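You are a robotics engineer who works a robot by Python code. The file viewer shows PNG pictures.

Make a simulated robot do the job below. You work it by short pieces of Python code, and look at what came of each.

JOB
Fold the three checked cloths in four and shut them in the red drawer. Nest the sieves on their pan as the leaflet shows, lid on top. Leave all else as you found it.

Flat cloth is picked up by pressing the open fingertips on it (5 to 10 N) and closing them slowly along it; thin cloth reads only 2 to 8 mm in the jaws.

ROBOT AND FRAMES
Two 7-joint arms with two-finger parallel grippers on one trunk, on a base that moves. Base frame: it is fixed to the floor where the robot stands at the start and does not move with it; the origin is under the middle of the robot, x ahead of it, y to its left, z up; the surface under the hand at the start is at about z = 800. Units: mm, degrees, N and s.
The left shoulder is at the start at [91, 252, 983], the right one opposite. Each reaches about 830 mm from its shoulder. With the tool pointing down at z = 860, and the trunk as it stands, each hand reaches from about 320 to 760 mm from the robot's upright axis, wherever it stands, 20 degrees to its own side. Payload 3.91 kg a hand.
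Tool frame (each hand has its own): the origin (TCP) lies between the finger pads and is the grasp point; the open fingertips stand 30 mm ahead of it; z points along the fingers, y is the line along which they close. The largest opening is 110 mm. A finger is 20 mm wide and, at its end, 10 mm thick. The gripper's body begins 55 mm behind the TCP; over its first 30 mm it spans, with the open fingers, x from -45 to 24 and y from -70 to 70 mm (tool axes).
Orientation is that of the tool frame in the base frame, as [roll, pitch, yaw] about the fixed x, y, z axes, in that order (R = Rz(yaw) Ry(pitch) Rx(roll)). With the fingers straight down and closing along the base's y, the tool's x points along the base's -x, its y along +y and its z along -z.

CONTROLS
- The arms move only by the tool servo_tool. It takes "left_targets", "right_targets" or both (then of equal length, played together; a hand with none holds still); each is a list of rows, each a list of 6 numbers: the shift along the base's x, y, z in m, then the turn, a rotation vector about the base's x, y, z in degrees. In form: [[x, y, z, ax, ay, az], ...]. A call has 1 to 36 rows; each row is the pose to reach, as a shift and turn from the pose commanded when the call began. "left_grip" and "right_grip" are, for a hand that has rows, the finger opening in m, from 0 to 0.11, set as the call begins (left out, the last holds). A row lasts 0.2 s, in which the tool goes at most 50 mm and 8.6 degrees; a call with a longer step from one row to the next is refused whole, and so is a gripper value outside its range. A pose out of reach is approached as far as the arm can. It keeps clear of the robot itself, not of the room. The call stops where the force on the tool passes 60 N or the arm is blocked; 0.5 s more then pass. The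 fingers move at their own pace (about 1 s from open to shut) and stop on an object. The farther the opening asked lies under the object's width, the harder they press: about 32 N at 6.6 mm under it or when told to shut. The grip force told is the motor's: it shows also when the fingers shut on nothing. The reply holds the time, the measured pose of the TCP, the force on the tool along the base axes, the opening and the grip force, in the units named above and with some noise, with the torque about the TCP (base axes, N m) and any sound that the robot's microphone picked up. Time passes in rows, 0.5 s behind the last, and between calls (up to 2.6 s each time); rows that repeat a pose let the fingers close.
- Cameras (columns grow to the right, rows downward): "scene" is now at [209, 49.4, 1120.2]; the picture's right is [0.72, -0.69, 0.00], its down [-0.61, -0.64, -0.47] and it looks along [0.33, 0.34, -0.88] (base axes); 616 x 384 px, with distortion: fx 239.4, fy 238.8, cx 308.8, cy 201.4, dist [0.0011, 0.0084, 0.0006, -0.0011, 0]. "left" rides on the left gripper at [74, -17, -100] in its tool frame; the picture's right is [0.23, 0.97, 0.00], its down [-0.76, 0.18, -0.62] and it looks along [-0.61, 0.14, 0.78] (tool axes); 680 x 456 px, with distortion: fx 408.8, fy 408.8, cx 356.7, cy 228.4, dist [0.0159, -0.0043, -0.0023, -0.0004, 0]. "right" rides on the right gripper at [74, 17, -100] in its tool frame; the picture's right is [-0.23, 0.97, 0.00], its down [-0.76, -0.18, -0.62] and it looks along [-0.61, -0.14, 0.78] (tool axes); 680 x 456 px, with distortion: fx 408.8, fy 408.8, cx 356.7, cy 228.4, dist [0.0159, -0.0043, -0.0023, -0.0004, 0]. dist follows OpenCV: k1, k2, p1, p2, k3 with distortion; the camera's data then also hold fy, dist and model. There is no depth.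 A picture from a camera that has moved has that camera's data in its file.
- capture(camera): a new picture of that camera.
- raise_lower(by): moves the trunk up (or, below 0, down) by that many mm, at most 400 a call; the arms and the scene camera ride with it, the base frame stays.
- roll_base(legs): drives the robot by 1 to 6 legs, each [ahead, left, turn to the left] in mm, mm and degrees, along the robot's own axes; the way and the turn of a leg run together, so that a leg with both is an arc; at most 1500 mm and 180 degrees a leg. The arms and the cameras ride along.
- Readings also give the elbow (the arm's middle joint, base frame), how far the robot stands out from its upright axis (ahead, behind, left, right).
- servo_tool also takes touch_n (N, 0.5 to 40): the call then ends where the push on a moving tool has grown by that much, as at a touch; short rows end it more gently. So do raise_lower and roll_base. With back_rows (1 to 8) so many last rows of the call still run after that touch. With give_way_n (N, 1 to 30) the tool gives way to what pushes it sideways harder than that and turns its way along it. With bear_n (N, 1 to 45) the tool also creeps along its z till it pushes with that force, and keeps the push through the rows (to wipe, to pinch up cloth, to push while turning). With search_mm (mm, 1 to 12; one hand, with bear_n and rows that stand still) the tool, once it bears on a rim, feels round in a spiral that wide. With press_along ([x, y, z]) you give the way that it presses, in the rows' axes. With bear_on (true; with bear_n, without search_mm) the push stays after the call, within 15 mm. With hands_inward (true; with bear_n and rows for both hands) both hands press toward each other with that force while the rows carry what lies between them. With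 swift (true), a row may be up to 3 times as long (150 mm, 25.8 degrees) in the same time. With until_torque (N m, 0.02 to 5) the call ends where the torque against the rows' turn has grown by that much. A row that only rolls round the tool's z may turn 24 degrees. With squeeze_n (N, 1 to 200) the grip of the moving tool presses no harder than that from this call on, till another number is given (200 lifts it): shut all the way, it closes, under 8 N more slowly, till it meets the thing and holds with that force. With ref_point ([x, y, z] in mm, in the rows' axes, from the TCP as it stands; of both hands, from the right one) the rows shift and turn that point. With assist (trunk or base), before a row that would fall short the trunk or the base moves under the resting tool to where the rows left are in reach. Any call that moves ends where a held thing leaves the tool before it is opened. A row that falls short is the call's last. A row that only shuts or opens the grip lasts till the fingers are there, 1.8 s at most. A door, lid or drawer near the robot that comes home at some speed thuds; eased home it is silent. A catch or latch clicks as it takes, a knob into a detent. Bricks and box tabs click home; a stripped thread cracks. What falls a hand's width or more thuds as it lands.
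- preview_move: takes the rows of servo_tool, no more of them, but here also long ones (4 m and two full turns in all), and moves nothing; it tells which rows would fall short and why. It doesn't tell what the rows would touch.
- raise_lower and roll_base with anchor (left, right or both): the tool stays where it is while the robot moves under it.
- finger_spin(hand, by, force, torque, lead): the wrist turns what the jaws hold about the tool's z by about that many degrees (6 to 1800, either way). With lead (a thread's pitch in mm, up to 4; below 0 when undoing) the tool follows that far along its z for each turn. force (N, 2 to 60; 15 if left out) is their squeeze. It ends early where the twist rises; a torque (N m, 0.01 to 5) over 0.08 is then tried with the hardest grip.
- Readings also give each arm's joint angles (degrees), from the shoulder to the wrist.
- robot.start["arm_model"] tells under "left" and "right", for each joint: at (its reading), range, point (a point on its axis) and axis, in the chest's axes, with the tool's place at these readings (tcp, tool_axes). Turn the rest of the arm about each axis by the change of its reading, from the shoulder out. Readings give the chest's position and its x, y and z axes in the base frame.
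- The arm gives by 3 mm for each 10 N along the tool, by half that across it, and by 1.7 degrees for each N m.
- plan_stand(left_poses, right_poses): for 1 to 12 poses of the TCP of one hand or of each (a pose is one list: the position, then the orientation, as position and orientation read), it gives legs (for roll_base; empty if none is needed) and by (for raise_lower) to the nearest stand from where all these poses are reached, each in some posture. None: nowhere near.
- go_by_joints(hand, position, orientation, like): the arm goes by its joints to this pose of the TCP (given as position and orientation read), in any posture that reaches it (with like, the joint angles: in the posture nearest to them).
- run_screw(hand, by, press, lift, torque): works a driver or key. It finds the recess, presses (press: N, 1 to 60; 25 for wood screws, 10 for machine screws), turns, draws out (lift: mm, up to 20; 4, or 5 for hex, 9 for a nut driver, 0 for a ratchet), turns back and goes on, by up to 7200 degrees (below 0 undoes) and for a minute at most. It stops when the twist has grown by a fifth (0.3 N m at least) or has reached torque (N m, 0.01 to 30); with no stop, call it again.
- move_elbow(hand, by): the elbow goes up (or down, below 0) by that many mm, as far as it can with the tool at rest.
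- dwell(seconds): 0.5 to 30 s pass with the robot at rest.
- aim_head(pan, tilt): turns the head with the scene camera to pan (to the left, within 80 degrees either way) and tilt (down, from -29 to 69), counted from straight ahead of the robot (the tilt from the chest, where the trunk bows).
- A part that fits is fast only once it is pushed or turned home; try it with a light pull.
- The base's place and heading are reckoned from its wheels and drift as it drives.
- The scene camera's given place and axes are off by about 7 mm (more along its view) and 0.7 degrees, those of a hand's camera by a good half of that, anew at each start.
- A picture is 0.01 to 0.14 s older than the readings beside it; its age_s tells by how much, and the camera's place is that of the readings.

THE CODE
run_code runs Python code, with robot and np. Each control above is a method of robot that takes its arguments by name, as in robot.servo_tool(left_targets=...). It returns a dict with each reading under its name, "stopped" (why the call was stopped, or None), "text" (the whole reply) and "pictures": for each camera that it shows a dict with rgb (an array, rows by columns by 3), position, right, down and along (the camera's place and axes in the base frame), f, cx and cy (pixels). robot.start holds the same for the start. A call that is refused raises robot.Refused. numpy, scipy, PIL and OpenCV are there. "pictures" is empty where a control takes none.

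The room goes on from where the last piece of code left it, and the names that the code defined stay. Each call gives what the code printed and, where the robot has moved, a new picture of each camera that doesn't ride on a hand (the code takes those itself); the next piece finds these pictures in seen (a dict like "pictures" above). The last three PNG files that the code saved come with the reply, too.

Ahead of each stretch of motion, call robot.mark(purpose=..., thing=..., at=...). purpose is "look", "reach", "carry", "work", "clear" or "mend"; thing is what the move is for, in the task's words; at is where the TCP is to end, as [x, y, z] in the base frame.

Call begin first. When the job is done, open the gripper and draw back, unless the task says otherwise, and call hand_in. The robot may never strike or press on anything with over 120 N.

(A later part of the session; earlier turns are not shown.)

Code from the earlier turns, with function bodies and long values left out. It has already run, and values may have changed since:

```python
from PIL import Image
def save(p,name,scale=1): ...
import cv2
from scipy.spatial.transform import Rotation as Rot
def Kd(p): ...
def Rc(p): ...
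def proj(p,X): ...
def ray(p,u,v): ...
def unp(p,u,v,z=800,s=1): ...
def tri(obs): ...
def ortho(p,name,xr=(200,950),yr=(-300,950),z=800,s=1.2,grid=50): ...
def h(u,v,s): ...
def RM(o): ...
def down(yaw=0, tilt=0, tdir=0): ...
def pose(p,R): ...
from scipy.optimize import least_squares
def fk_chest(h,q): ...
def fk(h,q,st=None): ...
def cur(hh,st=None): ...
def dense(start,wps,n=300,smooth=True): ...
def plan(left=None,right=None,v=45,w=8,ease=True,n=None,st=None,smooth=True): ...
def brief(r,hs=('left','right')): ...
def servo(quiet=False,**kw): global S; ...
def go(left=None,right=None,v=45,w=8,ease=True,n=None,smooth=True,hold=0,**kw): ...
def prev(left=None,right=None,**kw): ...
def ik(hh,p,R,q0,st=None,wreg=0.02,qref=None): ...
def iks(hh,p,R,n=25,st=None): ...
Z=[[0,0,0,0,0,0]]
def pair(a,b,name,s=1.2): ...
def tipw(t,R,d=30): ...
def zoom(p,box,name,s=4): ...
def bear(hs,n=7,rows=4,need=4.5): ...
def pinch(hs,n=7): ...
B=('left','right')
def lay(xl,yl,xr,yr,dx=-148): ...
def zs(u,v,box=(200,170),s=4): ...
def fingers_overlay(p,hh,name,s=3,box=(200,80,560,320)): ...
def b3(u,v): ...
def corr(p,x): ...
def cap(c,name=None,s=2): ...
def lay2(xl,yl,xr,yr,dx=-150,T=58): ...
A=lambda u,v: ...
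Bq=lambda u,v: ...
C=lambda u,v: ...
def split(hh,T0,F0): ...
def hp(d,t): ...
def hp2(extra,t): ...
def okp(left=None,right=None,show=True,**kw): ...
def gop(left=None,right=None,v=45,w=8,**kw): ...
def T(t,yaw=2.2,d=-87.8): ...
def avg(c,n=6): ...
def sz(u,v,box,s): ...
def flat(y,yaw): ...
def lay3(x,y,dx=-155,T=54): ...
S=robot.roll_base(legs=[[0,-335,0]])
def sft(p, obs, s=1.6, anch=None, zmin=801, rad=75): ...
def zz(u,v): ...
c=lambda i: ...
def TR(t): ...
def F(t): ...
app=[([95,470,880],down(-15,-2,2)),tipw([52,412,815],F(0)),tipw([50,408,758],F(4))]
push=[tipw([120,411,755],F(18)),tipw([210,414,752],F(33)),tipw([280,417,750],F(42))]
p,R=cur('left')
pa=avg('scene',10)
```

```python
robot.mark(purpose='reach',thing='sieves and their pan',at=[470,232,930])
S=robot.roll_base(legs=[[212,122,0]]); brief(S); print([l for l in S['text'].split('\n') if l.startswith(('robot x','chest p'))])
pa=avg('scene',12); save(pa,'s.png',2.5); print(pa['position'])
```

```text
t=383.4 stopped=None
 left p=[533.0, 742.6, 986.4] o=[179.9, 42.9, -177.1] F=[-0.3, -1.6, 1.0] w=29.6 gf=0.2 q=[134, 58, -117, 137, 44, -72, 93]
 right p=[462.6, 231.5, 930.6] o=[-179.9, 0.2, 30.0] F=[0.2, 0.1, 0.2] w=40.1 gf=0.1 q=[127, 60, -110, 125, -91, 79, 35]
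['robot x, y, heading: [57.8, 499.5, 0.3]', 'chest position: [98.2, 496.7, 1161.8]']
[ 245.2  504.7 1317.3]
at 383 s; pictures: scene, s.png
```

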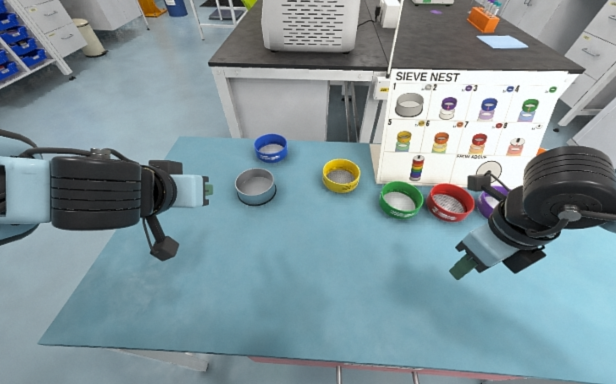

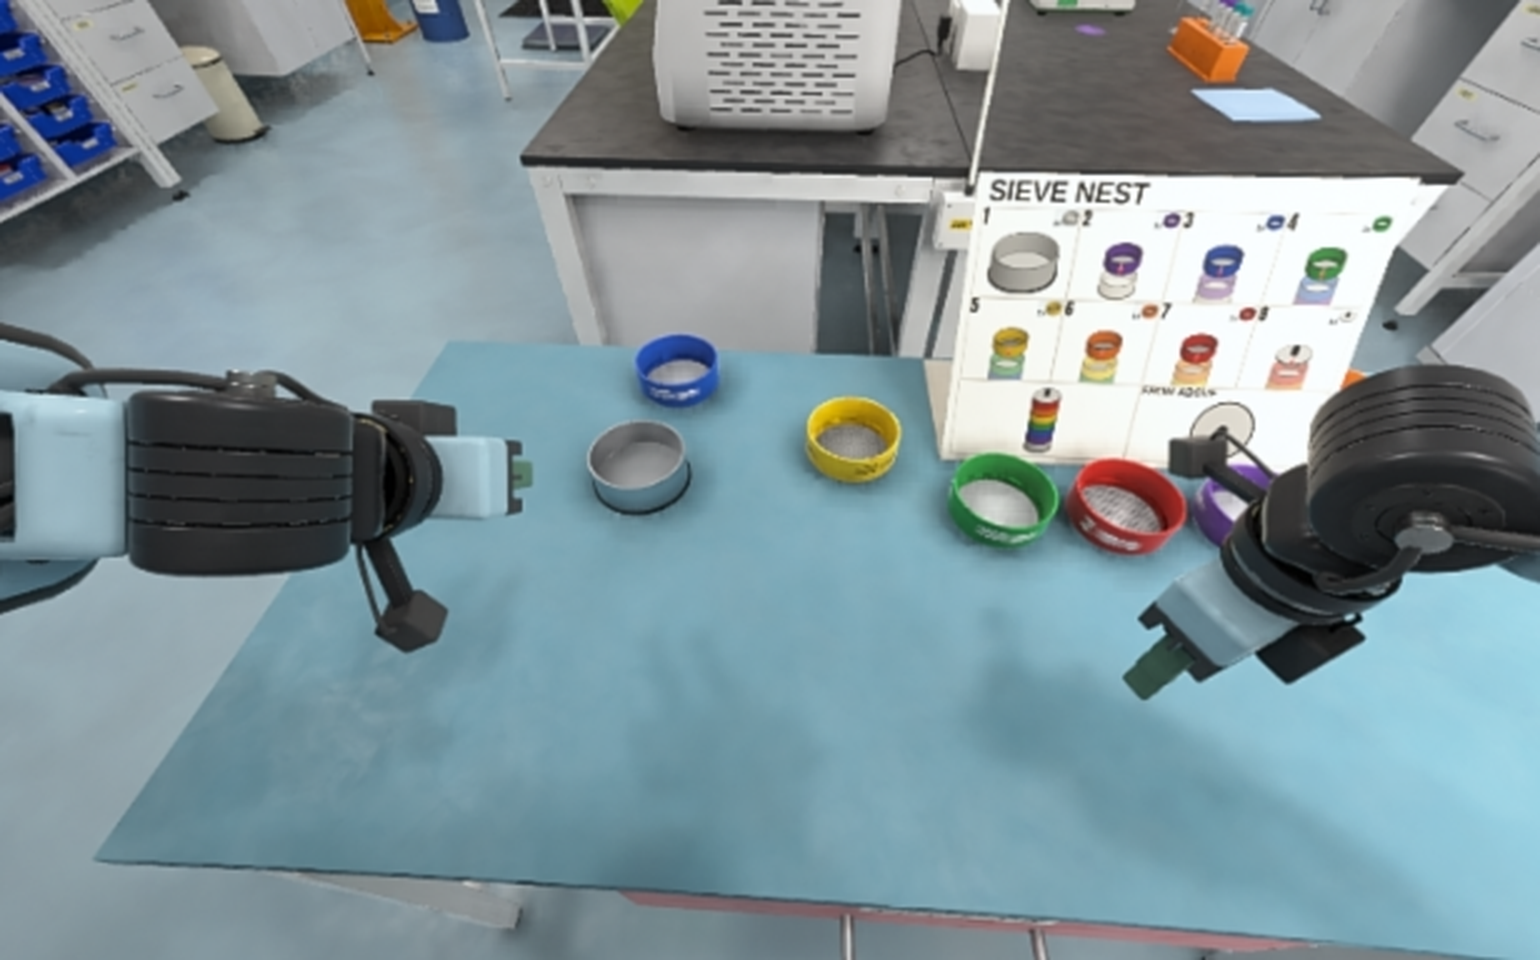

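```python
pl=avg('left',4); save(pl,'l.png',2)
ortho(pa,'o.png',(600,960),(-40,800),848,1.8)
```

```text
at 383 s; pictures: l.png, o.png
```

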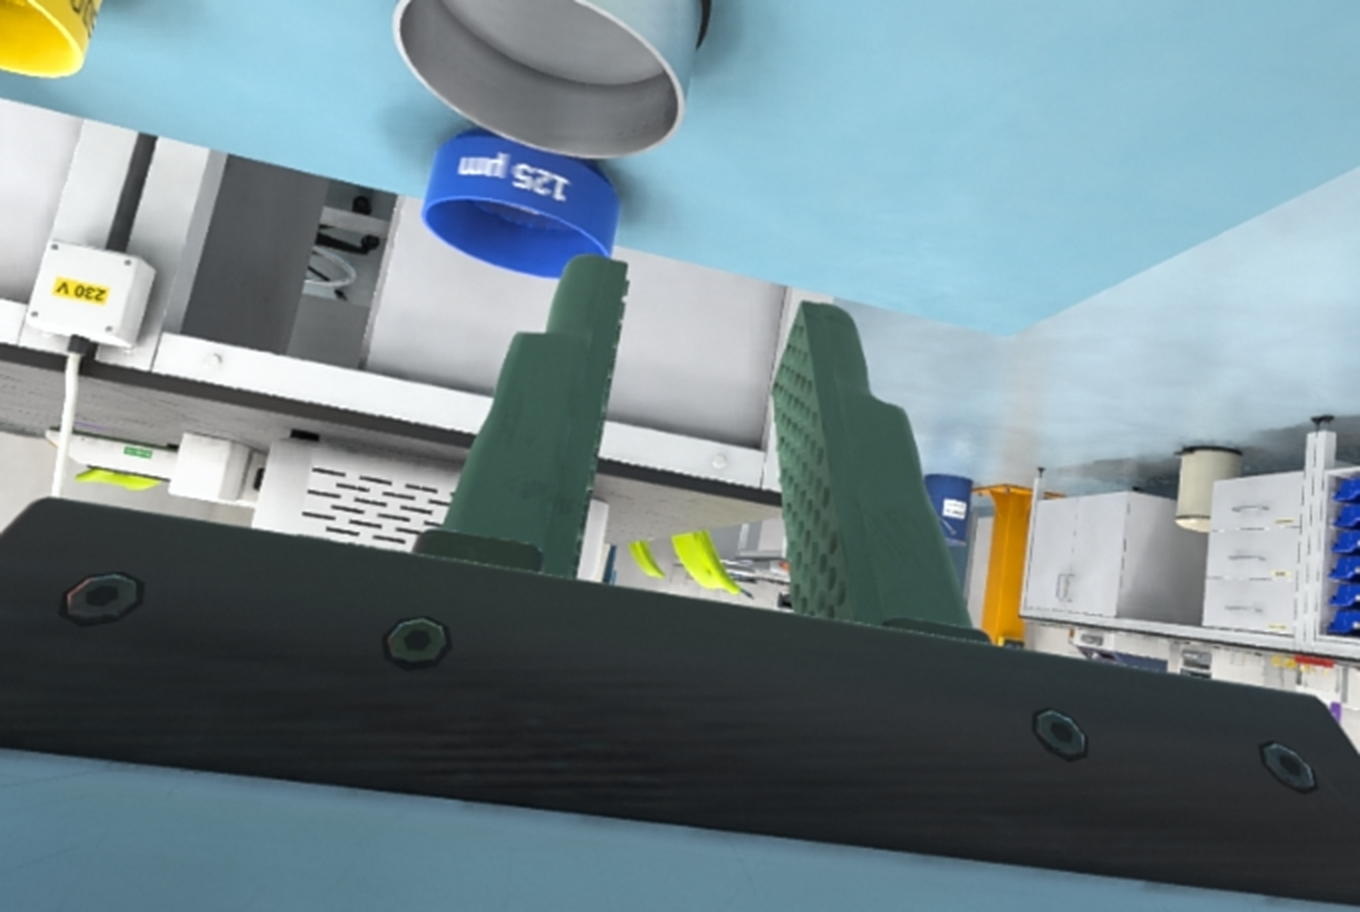

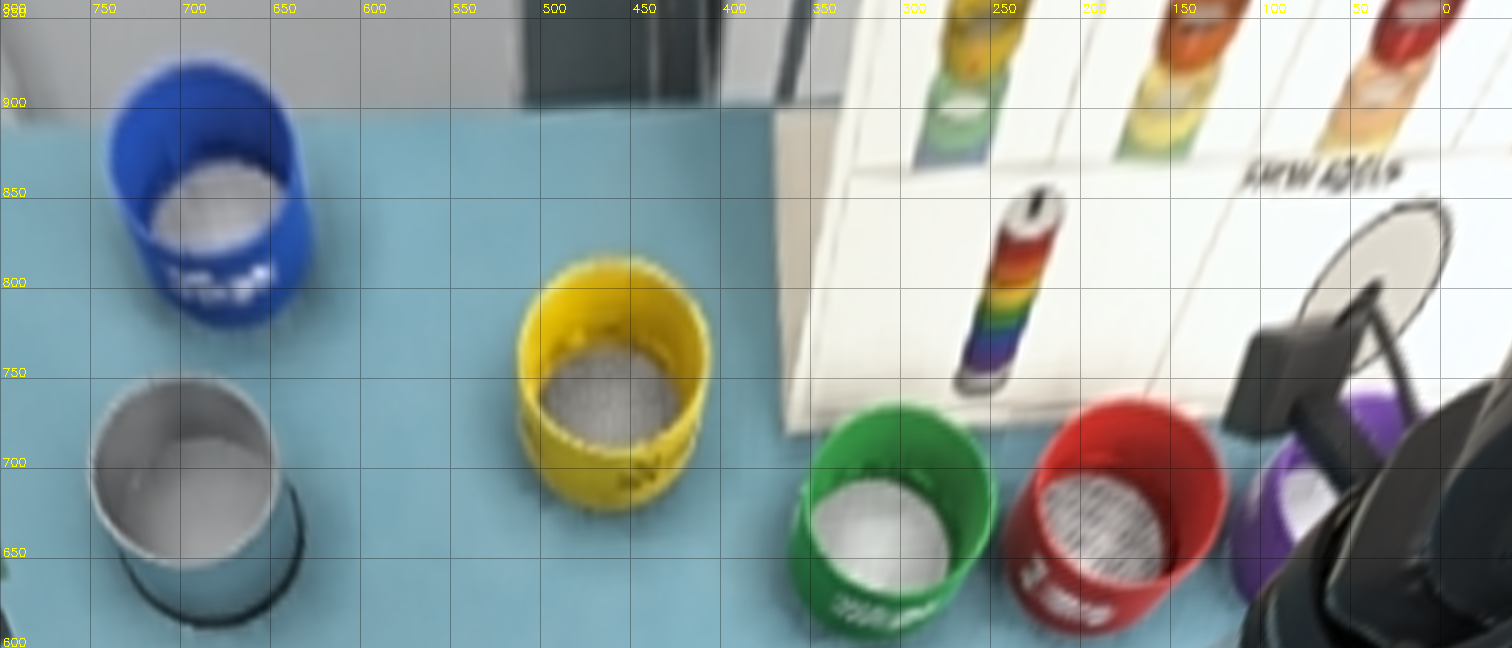

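```python
def Wd(az,t=35): return down(az-180,t,az)
robot.mark(purpose='reach',thing='purple sieve and blue sieve',at=[660,-12,945])
L=[tipw([640,745,962],down(-60,38,0)),tipw([760,744,948],down(-120,36,-2)),tipw([855,742,922],down(-174,35,-4))]
R=[tipw([530,150,915],down(-165,12,-5)),tipw([610,50,925],down(-180,25,-8)),tipw([678,-12,920],Wd(-10))]
gop(left=L,right=R,left_grip=.026,right_grip=.026,v=42,w=8.3)
pl=avg('left',3); pr=avg('right',3); save(pl,'l.png',2); save(pr,'r.png',2)
```

```text
t=388.3 stopped=None
 left p=[837.3, 743.0, 946.4] o=[172.8, -34.3, 8.1] F=[-0.7, -1.2, 0.9] w=25.7 gf=0.1 q=[118, 19, -113, 44, 95, -44, -146]
 right p=[660.8, -9.3, 944.9] o=[179.8, -35.0, -9.7] F=[0.3, 1.0, 0.7] w=26.2 gf=0.0 q=[121, 70, -107, 89, -109, 49, 38]
 left joints allow a turn about the tool's z of: [20.0, -320.0] | right joints allow a turn about the tool's z of: [130.0, -210.0]
at 388 s; pictures: scene, l.png, r.png
```

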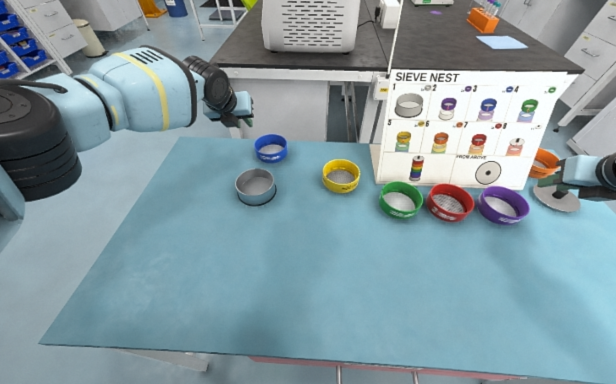

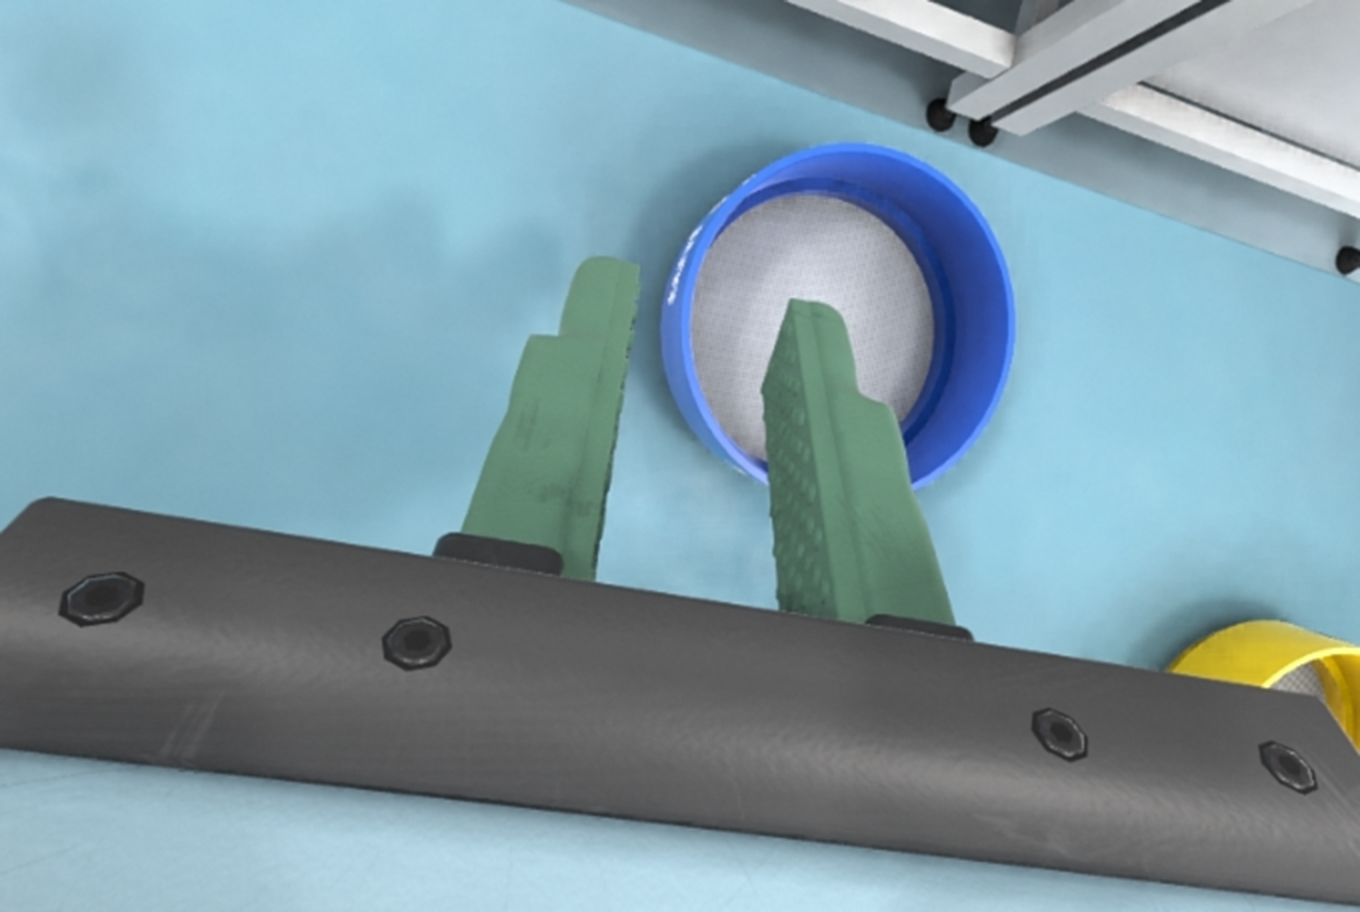

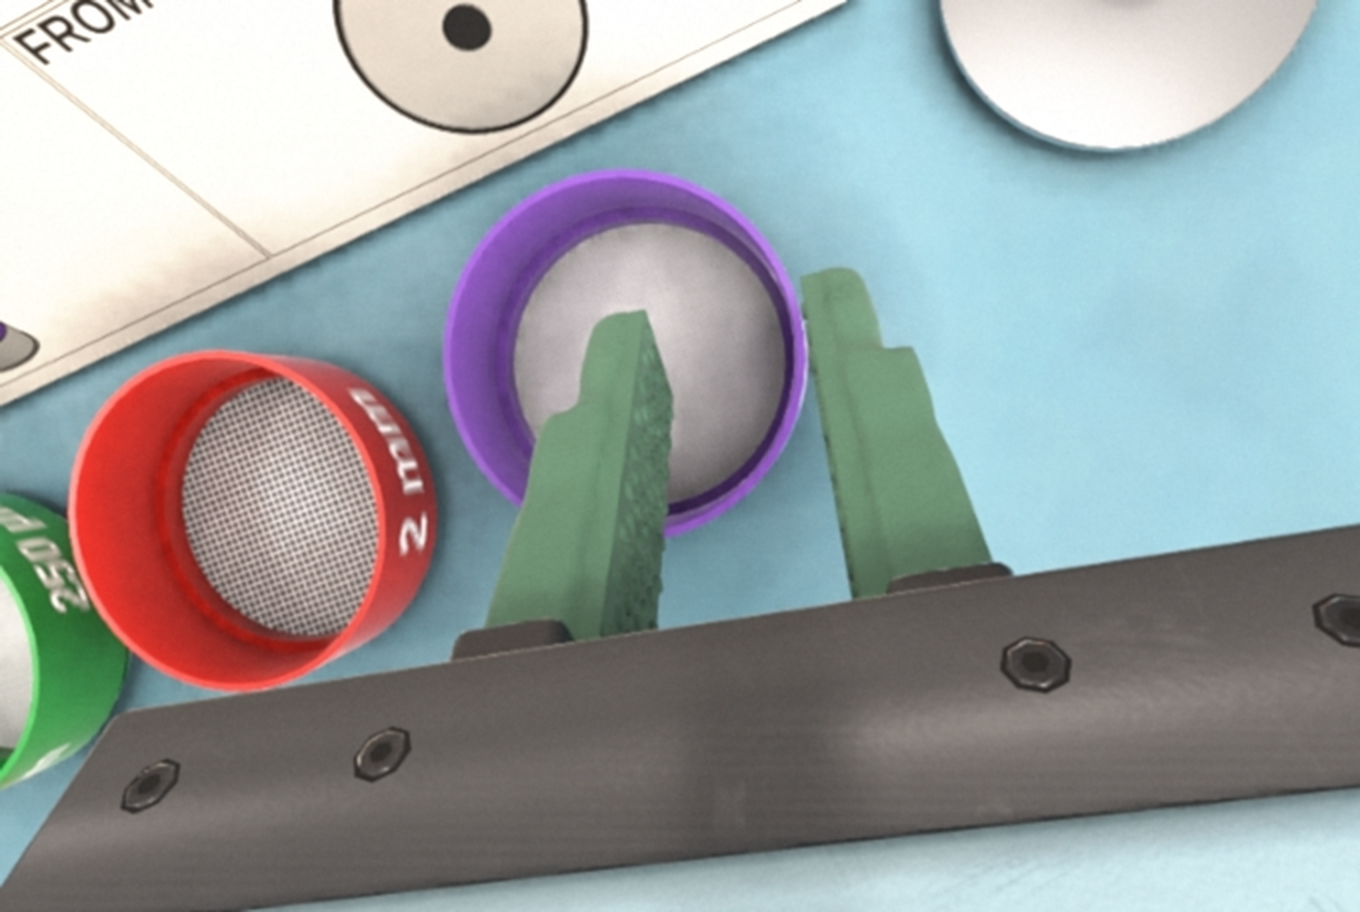

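```python
from scipy.ndimage import map_coordinates, gaussian_filter
def circ(c,r,n=120,N=None):
    a=np.linspace(0,2*np.pi,n,endpoint=False); 
    if N is None: e1,e2=np.array([1.,0,0]),np.array([0,1.,0])
    else: e1=np.cross([0,1.,0],N); e1/=np.linalg.norm(e1); e2=np.cross(N,e1)
    return np.array(c)+r*(np.cos(a)[:,None]*e1+np.sin(a)[:,None]*e2)
def fitpts(p,uv,z,s=1,r=None):
    X=np.array([unp(p,u,v,z,s)[:2] for u,v in uv])
    f=lambda q: np.linalg.norm(X-q[:2],axis=1)-(r or q[2])
    q=least_squares(f,np.r_[X.mean(0),52.],loss='soft_l1',f_scale=.3).x
    return q,np.abs(f(q)).max()
def edges(p,c,r,win=2.0,n=120,thr=9):
    im=gaussian_filter(p['rgb'].astype(float),(.6,.6,0)); out=[]
    d=np.arange(-win,win+.01,.1); A=np.stack([proj(p,circ(c,r+x,n)) for x in d],1)
    for k in range(n):
        uv=A[k]
        if (uv<2).any() or (uv[:,0]>im.shape[1]-3).any() or (uv[:,1]>im.shape[0]-3).any(): continue
        col=np.stack([map_coordinates(im[...,j],[uv[:,1],uv[:,0]],order=3,prefilter=False) for j in range(3)],1)
        g=np.linalg.norm(np.gradient(col,axis=0),axis=1)/np.maximum(np.linalg.norm(np.gradient(uv,axis=0),axis=1),1e-6); i=g.argmax()
        if 0<i<len(d)-1 and g[i]>thr: out.append(uv[i])
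    return np.array(out)
def rim(p,c,r=52.5,wins=(3,1.5,1),fixr=False):
    c=np.array(c,float)
    for w in wins:
        uv=edges(p,c,r,w); q,e=fitpts(p,uv,c[2],r=r if fixr else None); c[:2]=q[:2]; r=r if fixr else q[2]
    X=np.array([unp(p,u,v,c[2])[:2] for u,v in uv]); res=np.linalg.norm(X-c[:2],axis=1)-r
    print('rim',c.round(1),'r %.2f n %d mad %.2f'%(r,len(uv),np.median(np.abs(res)))); return c,r
def over(p,cs,name,s=2,box=None):
    im=np.array(Image.fromarray(p['rgb']).resize((int(p['rgb'].shape[1]*s),int(p['rgb'].shape[0]*s)),Image.LANCZOS))
    for X in cs:
        for u,v in proj(p,X): cv2.circle(im,(int(round((u+.5)*s-.5)),int(round((v+.5)*s-.5))),1,(0,0,0) ,-1)
    if box: im=im[int(box[1]*s):int(box[3]*s),int(box[0]*s):int(box[2]*s)]
    if name: Image.fromarray(im).save(name)
    return im
qb,_=fitpts(pl,[(860,143),(1015,315),(935,475),(683,330),(730,205),(960,190)],850,2); qp,_=fitpts(pr,[(625,170),(444,360),(500,490),(740,500),(790,280),(500,220)],850,2); print(qb,qp)
cB,rB=rim(pl,[*qb[:2],850],qb[2],(1.5,1)); cP,rP=rim(pr,[*qp[:2],850],qp[2],(1.5,1))
qr,_=fitpts(pr,[(220,350),(70,515),(120,640),(240,692),(385,520),(330,395)],850,2); cR,rR=rim(pr,[*qr[:2],850],qr[2],(1.5,1))
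over(pl,[circ(cB,rB),circ(cB-[0,0,42],rB)],'l.png',3,(300,50,560,280)); over(pr,[circ(cP,rP),circ(cR,rR),circ(cR-[0,0,42],rR)],'r.png',3,(0,50,450,370))
```

```text
[874.22335058 685.26538019  49.44175276] [691.64117888  24.52565812  49.74967804]
rim [873.8 685.6 850. ] r 50.04 n 97 mad 0.06
rim [691.8  24.7 850. ] r 49.99 n 104 mad 0.11
rim [689.3 151.9 850. ] r 49.93 n 116 mad 0.11
at 388 s; pictures: l.png, r.png
```

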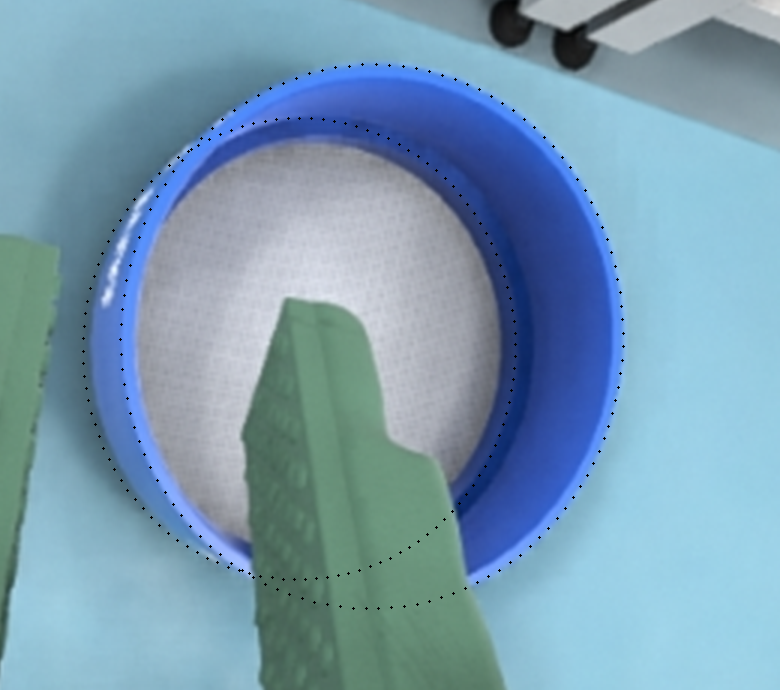

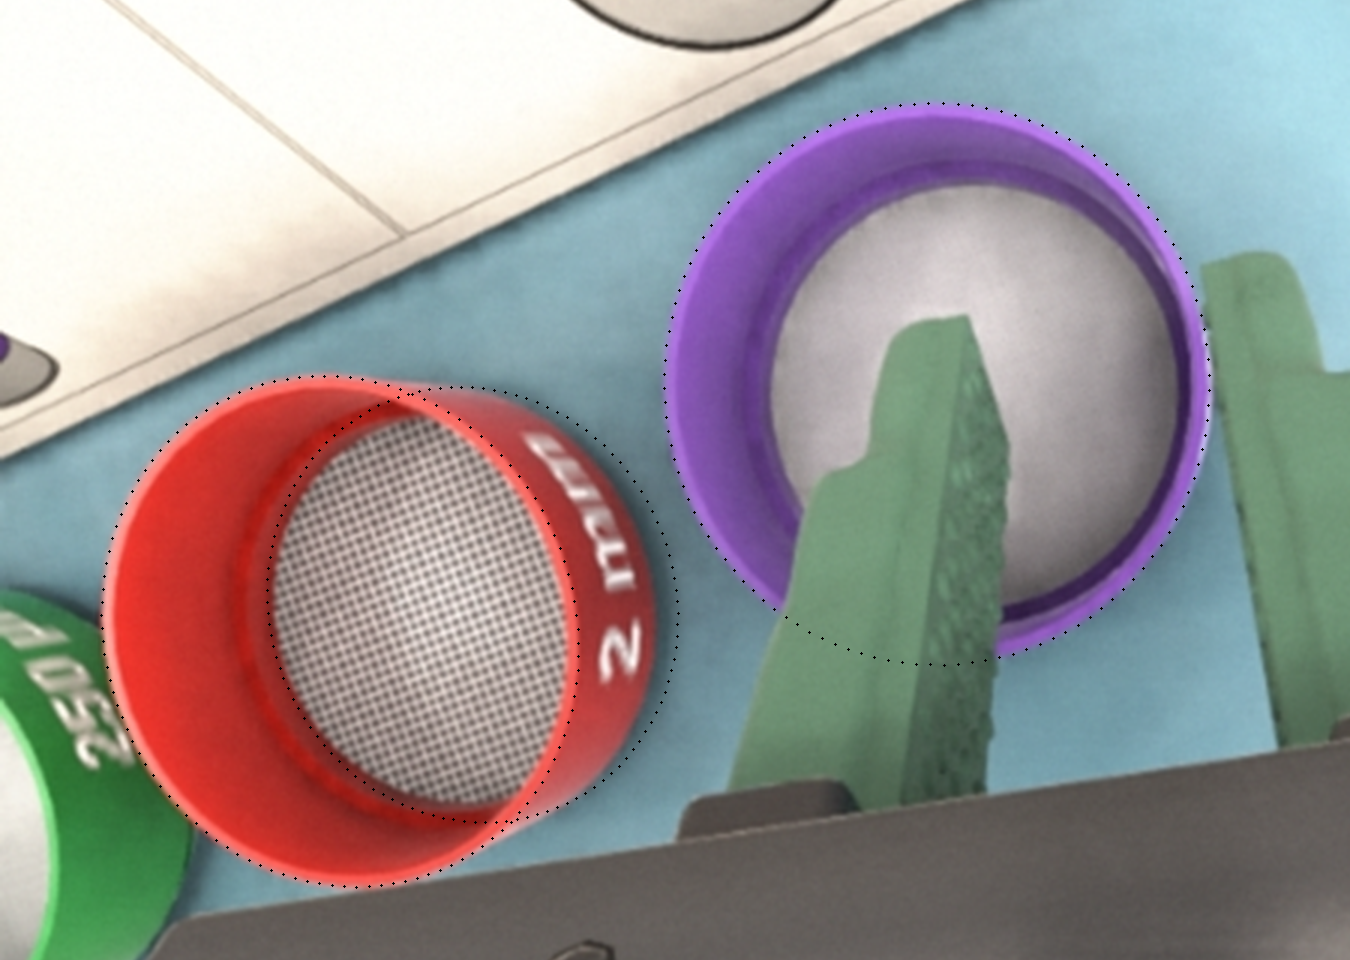

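```python
def rescale(p,c,z): o=np.array(p['position']); return o+(c-o)*(z-o[2])/(c[2]-o[2])
cB,rB=rim(pl,rescale(pl,cB,839),52.5,(1,)); cP,rP=rim(pr,rescale(pr,cP,839),52.5,(1,)); cR,rR=rim(pr,rescale(pr,cR,839),52.5,(1,))
def wall(c,az,side,depth=16,t=35):
    a=np.radians(az); f=np.array([np.cos(a),np.sin(a),0]); l=np.array([-np.sin(a),np.cos(a),0])
    return np.array(c)+side*50.0*l+7.5*f-[0,0,depth]
tB=wall(cB,-2,+1); tP=wall(cP,-10,-1); print(tB,tP)
robot.mark(purpose='reach',thing='purple sieve and blue sieve',at=tipw(tP,Wd(-10))[0].round().tolist())
gop(left=[tipw(tB+[-3,0,40],Wd(-2)),tipw(tB,Wd(-2))],right=[tipw(tP+[-3,0,40],Wd(-10)),tipw(tP,Wd(-10))],v=28)
pl=avg('left',2); pr=avg('right',2); pair(pl,pr,'b.png')
c1,_=rim(pl,cB,52.5,(4,2,1)); c2,_=rim(pr,cP,52.5,(4,2,1))
```

```text
rim [875.6 681.3 839. ] r 52.58 n 100 mad 0.08
rim [693.2  27.  839. ] r 52.52 n 104 mad 0.12
rim [690.6 160.7 839. ] r 52.46 n 115 mad 0.13
[884.88770263 730.97912959 823.        ] [691.91217587 -23.49430677 823.        ]
left hand would fall short: row 3, 4, 5, 6 (row 3: joint 7 at its end (1 is at the shoulder); short by 7.0 mm and 1.0 degrees; the last pose is in reach with the trunk moved by -50.0 mm; with assist the robot looks for a place from which the rows are in reach)
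Traceback (most recent call last):
  File "code153", line 8, in <module>
    gop(left=[tipw(tB+[-3,0,40],Wd(-2)),tipw(tB,Wd(-2))],right=[tipw(tP+[-3,0,40],Wd(-10)),tipw(tP,Wd(-10))],v=28)
    ~~~^^^^^^^^^^^^^^^^^^^^^^^^^^^^^^^^^^^^^^^^^^^^^^^^^^^^^^^^^^^^^^^^^^^^^^^^^^^^^^^^^^^^^^^^^^^^^^^^^^^^^^^^^^^
  File "code70", line 8, in gop
    raise RuntimeError('path not clear')
RuntimeError: path not clear
at 388 s; pictures: scene
```

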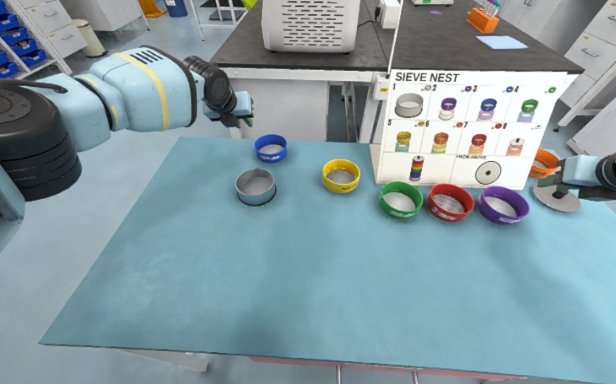

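```python
def wall(c,az,side,depth=16,t=35):
    a=np.radians(az); f=np.array([np.cos(a),np.sin(a),0]); l=np.array([-np.sin(a),np.cos(a),0]); tr=np.radians(t)
    off=(depth*np.tan(tr)+10/np.cos(tr)-10*np.cos(tr))/2
    return np.array(c)+side*50.0*l+off*f-[0,0,depth]
for az,t in ((-2,42),(8,40),(8,44)):
    tB=wall(cB,az,+1,t=t); print(az,t,tB.round(1),okp(left=[tipw(tB+[-3,0,40],Wd(az,t)),tipw(tB,Wd(az,t))],v=28))
```

```text
left hand would fall short: row 5, 6 (row 5: joint 7 at its end (1 is at the shoulder); short by 7.0 mm and 0.0 degrees; the last pose is in reach with the trunk moved by -50.0 mm; with assist the robot looks for a place from which the rows are in reach)
-2 42 [887.6 730.9 823. ] False
left hand would fall short: row 5 (row 5: the arm is stretched; short by 6.0 mm and 0.0 degrees; the last pose is in reach with the trunk moved by -50.0 mm; with assist the robot looks for a place from which the rows are in reach)
8 40 [878.  732.1 823. ] False
every row is in reach
8 44 [879.7 732.3 823. ] True
at 388 s; pictures: scene
```

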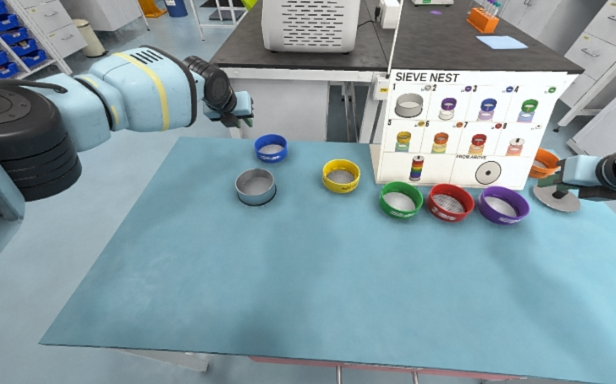

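```python
tB=wall(cB,8,+1,t=44); tP=wall(cP,-10,-1)
gop(left=[tipw(tB+[-3,0,40],Wd(8,44)),tipw(tB,Wd(8,44))],right=[tipw(tP+[-3,0,40],Wd(-10)),tipw(tP,Wd(-10))],v=28)
pl=avg('left',2); pr=avg('right',2); pair(pl,pr,'b.png')
c1,r1=rim(pl,cB,52.5,(4,2,1)); c2,r2=rim(pr,cP,52.5,(4,2,1))
a=over(pl,[circ(c1,r1)],None,1.2); b=over(pr,[circ(c2,r2)],None,1.2); Image.fromarray(np.hstack([a,b])).save('b.png')
```

```text
t=389.9 stopped=None
 left p=[859.1, 729.3, 845.2] o=[-179.9, -44.1, 8.3] F=[-0.3, -1.7, 1.2] w=25.7 gf=0.1 q=[105, 6, -122, 23, 85, -31, -135]
 right p=[675.4, -20.7, 847.6] o=[-179.7, -35.2, -10.3] F=[0.3, 0.7, 0.7] w=26.2 gf=0.1 q=[110, 64, -110, 78, -111, 35, 40]
 left joints allow a turn about the tool's z of: [40.0, -310.0] | right joints allow a turn about the tool's z of: [130.0, -220.0]
rim [876.9 679.5 839. ] r 52.91 n 88 mad 0.10
rim [692.   26.8 839. ] r 51.09 n 75 mad 0.23
at 390 s; pictures: scene, b.png
```

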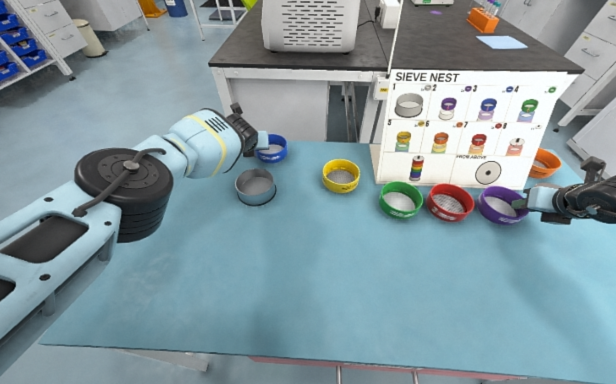

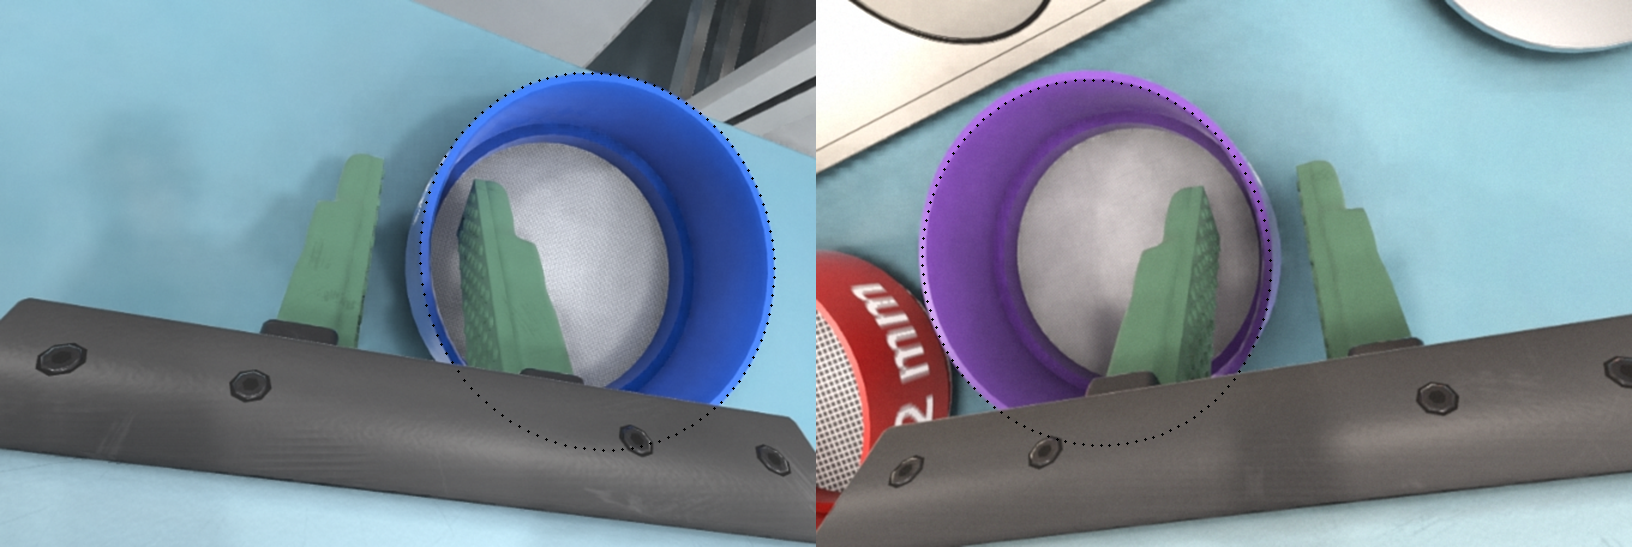

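```python
servo(left_targets=Z,right_targets=Z,left_grip=0,right_grip=0)
pl=avg('left',3); pr=avg('right',3)
def rim2(p,c,r=52.2,N=None):
    # fit using only edges against other colours (outer silhouette), radius fixed; then free height
    c=np.array(c,float)
    for w in (3.5,1.5,.9):
        uv=edges(p,c,r,w); 
        def f(q): 
            X=np.array([unp(p,u,v,q[2])[:2] for u,v in uv]); return np.linalg.norm(X-q[:2],axis=1)-r
        if w>3: q=least_squares(lambda q:f([q[0],q[1],c[2]]),c[:2],loss='cauchy',f_scale=.3).x; c[:2]=q
        else: c=least_squares(f,c,loss='cauchy',f_scale=.2).x
    print('rim2',c.round(2),'n',len(uv),'mad %.2f'%np.median(np.abs(f(c)))); return c
c1=rim2(pl,[876.5,680.5,840.5]); c2=rim2(pr,[693,27,840.5])
a=over(pl,[circ(c1,52.2)],None,2,(300,30,680,380)); b=over(pr,[circ(c2,52.2)],None,2,(50,30,430,380)); Image.fromarray(np.hstack([a,b])).save('b.png')
```

```text
t=390.7 stopped=None
 left p=[859.0, 729.6, 844.9] o=[-179.8, -44.1, 8.2] F=[-0.7, -2.0, 1.2] w=6.5 gf=31.7 q=[105, 6, -122, 23, 85, -31, -135]
 right p=[675.3, -20.8, 847.4] o=[-179.9, -35.2, -10.3] F=[0.2, 0.9, 0.6] w=4.9 gf=31.6 q=[110, 64, -110, 78, -111, 35, 40]
 left joints allow a turn about the tool's z of: [40.0, -310.0] | right joints allow a turn about the tool's z of: [130.0, -220.0]
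rim2 [873.77 682.43 841.63] n 85 mad 0.08
rim2 [692.47  28.06 838.65] n 63 mad 0.24
at 391 s; pictures: scene, b.png
```

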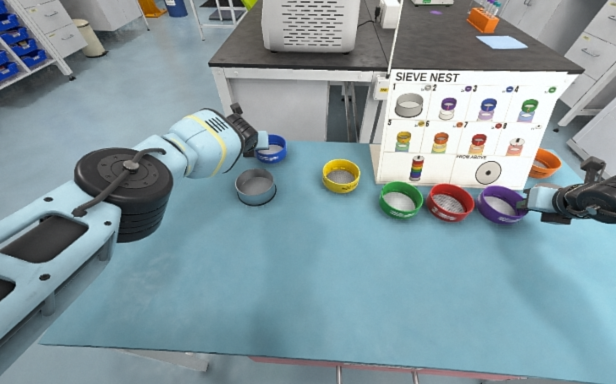

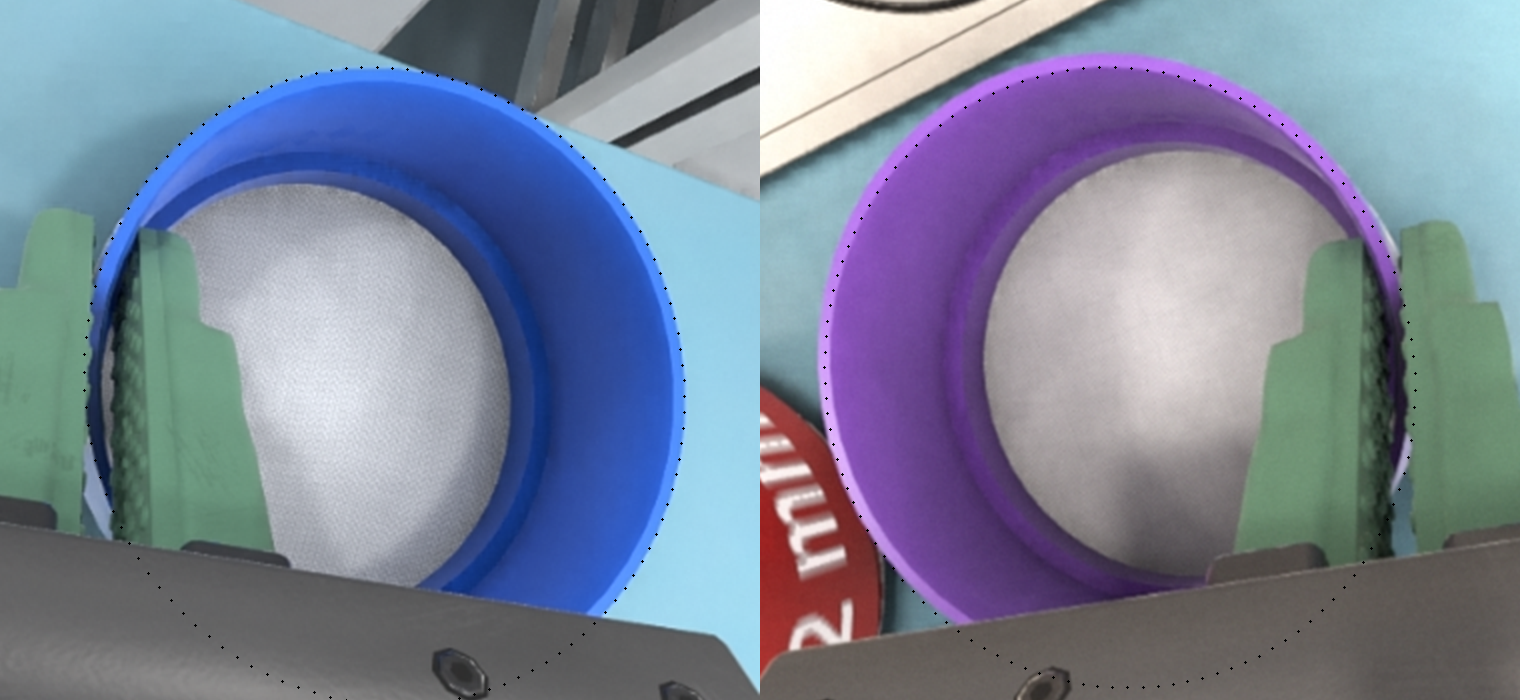

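```python
def edges(p,c,r,win=2.0,n=160,thr=9,chroma=True,N=None):
    im=gaussian_filter(p['rgb'].astype(float),(.6,.6,0)); out=[]
    if chroma: im=400*im/(im.sum(2,keepdims=True)+30)
    d=np.arange(-win,win+.01,.1); A=np.stack([proj(p,circ(c,r+x,n,N)) for x in d],1)
    for k in range(n):
        uv=A[k]
        if (uv<2).any() or (uv[:,0]>im.shape[1]-3).any() or (uv[:,1]>im.shape[0]-3).any(): continue
        col=np.stack([map_coordinates(im[...,j],[uv[:,1],uv[:,0]],order=3,prefilter=False) for j in range(3)],1)
        g=np.linalg.norm(np.gradient(col,axis=0),axis=1)/np.maximum(np.linalg.norm(np.gradient(uv,axis=0),axis=1),1e-6); i=g.argmax()
        if 0<i<len(d)-1 and g[i]>thr: out.append(uv[i])
    return np.array(out)
def rim2(p,c,r=52.2,chroma=True,wins=(3.5,1.5,.9),freez=True,thr=9):
    c=np.array(c,float)
    for j,w in enumerate(wins):
        uv=edges(p,c,r,w,chroma=chroma,thr=thr); Wr=np.array([ray(p,u,v) for u,v in uv]); o=np.array(p['position'])
        f=lambda q: np.linalg.norm((o+Wr*((q[2]-o[2])/Wr[:,2:]))[:,:2]-q[:2],axis=1)-r
        if j==0 or not freez: c[:2]=least_squares(lambda q:f([q[0],q[1],c[2]]),c[:2],loss='cauchy',f_scale=.3).x
        else: c=least_squares(f,c,loss='cauchy',f_scale=.2).x
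    print('rim2',c.round(2),'n',len(uv),'mad %.2f'%np.median(np.abs(f(c)))); return c
c1=rim2(pl,[874,682,841]); c2=rim2(pr,[694,28,840])
a=over(pl,[circ(c1,52.2)],None,2,(300,30,680,380)); b=over(pr,[circ(c2,52.2)],None,2,(50,30,430,380)); Image.fromarray(np.hstack([a,b])).save('b.png')
def inh(hh,c): p,R=cur(hh); return R.inv().apply(c-p)
OFF={'left':inh('left',c1),'right':inh('right',c2)}; print(OFF)
pa=avg('scene',12)
SC={}
for k,c0 in dict(pan=(705,700),blue=(880,691),yellow=(771,458),green=(690,298),red=(693,167),purple=(697,30)).items():
    print(k,end=' '); SC[k]=rim2(pa,[*c0,840.5],52.5,chroma=False,wins=(5,3),freez=False,thr=5)
over(pa,[circ(c,52.5,40) for c in SC.values()],'s.png',5,(220,125,540,235))
```

```text
rim2 [873.87 682.35 841.47] n 111 mad 0.08
rim2 [694.25  27.55 840.01] n 105 mad 0.12
{'left': array([ 3.34663173, 48.91219518,  7.84461334]), 'right': array([  3.91226347, -50.93549474,  11.8971634 ])}
pan rim2 [706.59 701.68 840.5 ] n 129 mad 1.07
blue rim2 [879.7  693.26 840.5 ] n 119 mad 0.44
yellow rim2 [768.64 460.97 840.5 ] n 159 mad 0.63
green rim2 [688.57 297.03 840.5 ] n 150 mad 0.77
red rim2 [692.49 167.22 840.5 ] n 151 mad 0.66
purple rim2 [697.55  30.63 840.5 ] n 141 mad 0.50
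at 391 s; pictures: b.png, s.png
```

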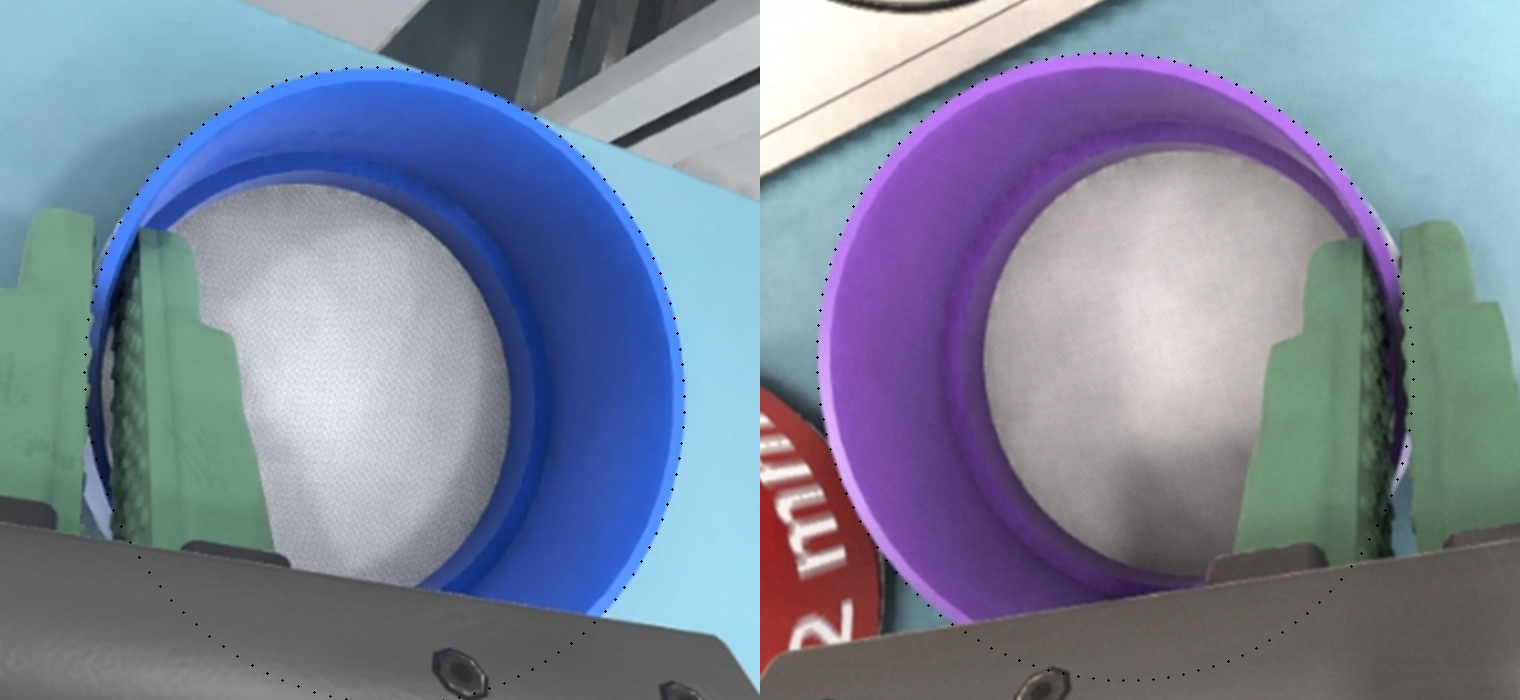

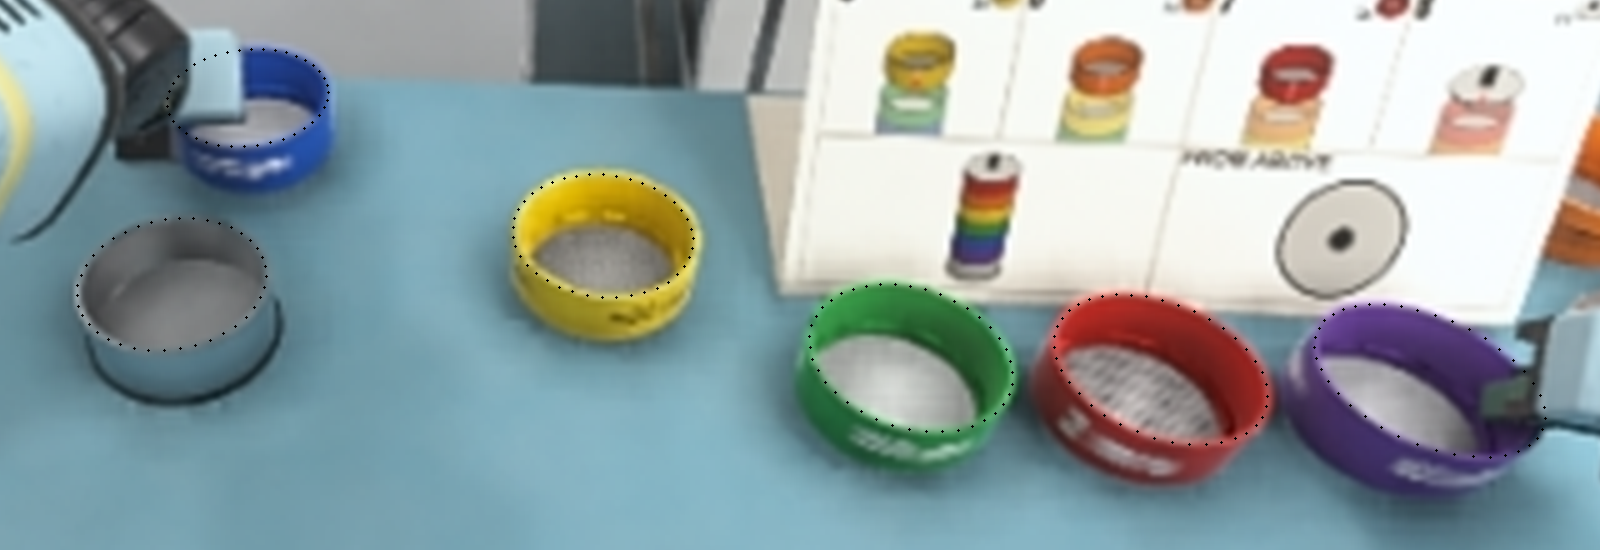

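```python
REL={k:cur(k)[1] for k in B}; AZ0={'left':8.2,'right':-10.3}
def hold(hh,c,az):
    R=Rot.from_euler('z',az-AZ0[hh],degrees=True)*REL[hh]
    return (np.array(c,float)-R.apply(OFF[hh]),R)
def cen(hh): p,R=cur(hh); return p+R.apply(OFF[hh])
robot.mark(purpose='carry',thing='purple sieve (onto the pan)',at=hold('right',[702,693,900],36)[0].round().tolist())
L=[hold('left',c,a) for c,a in (([865,690,900],8),([815,830,930],10),([770,905,935],12),([770,905,935],12),([770,905,935],12))]
R=[hold('right',c,a) for c,a in (([685,32,900],-10),([655,180,925],0),([650,420,930],18),([690,650,920],33),([702,693,900],36))]
gop(left=L,right=R,v=44)
pa=avg('scene',12); pr=avg('right',3); pl=avg('left',3); pair(pl,pr,'b.png')
over(pa,[circ(cen('right'),52.2,40),circ(SC['pan'],52.5,40)],'s.png',10,(210,135,310,220)); print(cen('right'))
```

```text
t=395.1 stopped=None
 left p=[753.0, 950.6, 938.7] o=[-179.6, -44.0, 11.6] F=[-0.2, -1.7, -0.4] w=6.5 gf=31.7 q=[125, 51, -121, 75, 64, -36, -124]
 right p=[723.8, 646.3, 907.8] o=[180.0, -35.1, 36.0] F=[0.5, 0.4, 0.2] w=4.9 gf=32.2 q=[108, -14, -98, 38, -103, 48, 23]
 left joints allow a turn about the tool's z of: [60.0, -360.0] | right joints allow a turn about the tool's z of: [150.0, -190.0]
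[701.98481272 693.41007265 900.31591117]
at 395 s; pictures: scene, b.png, s.png
```

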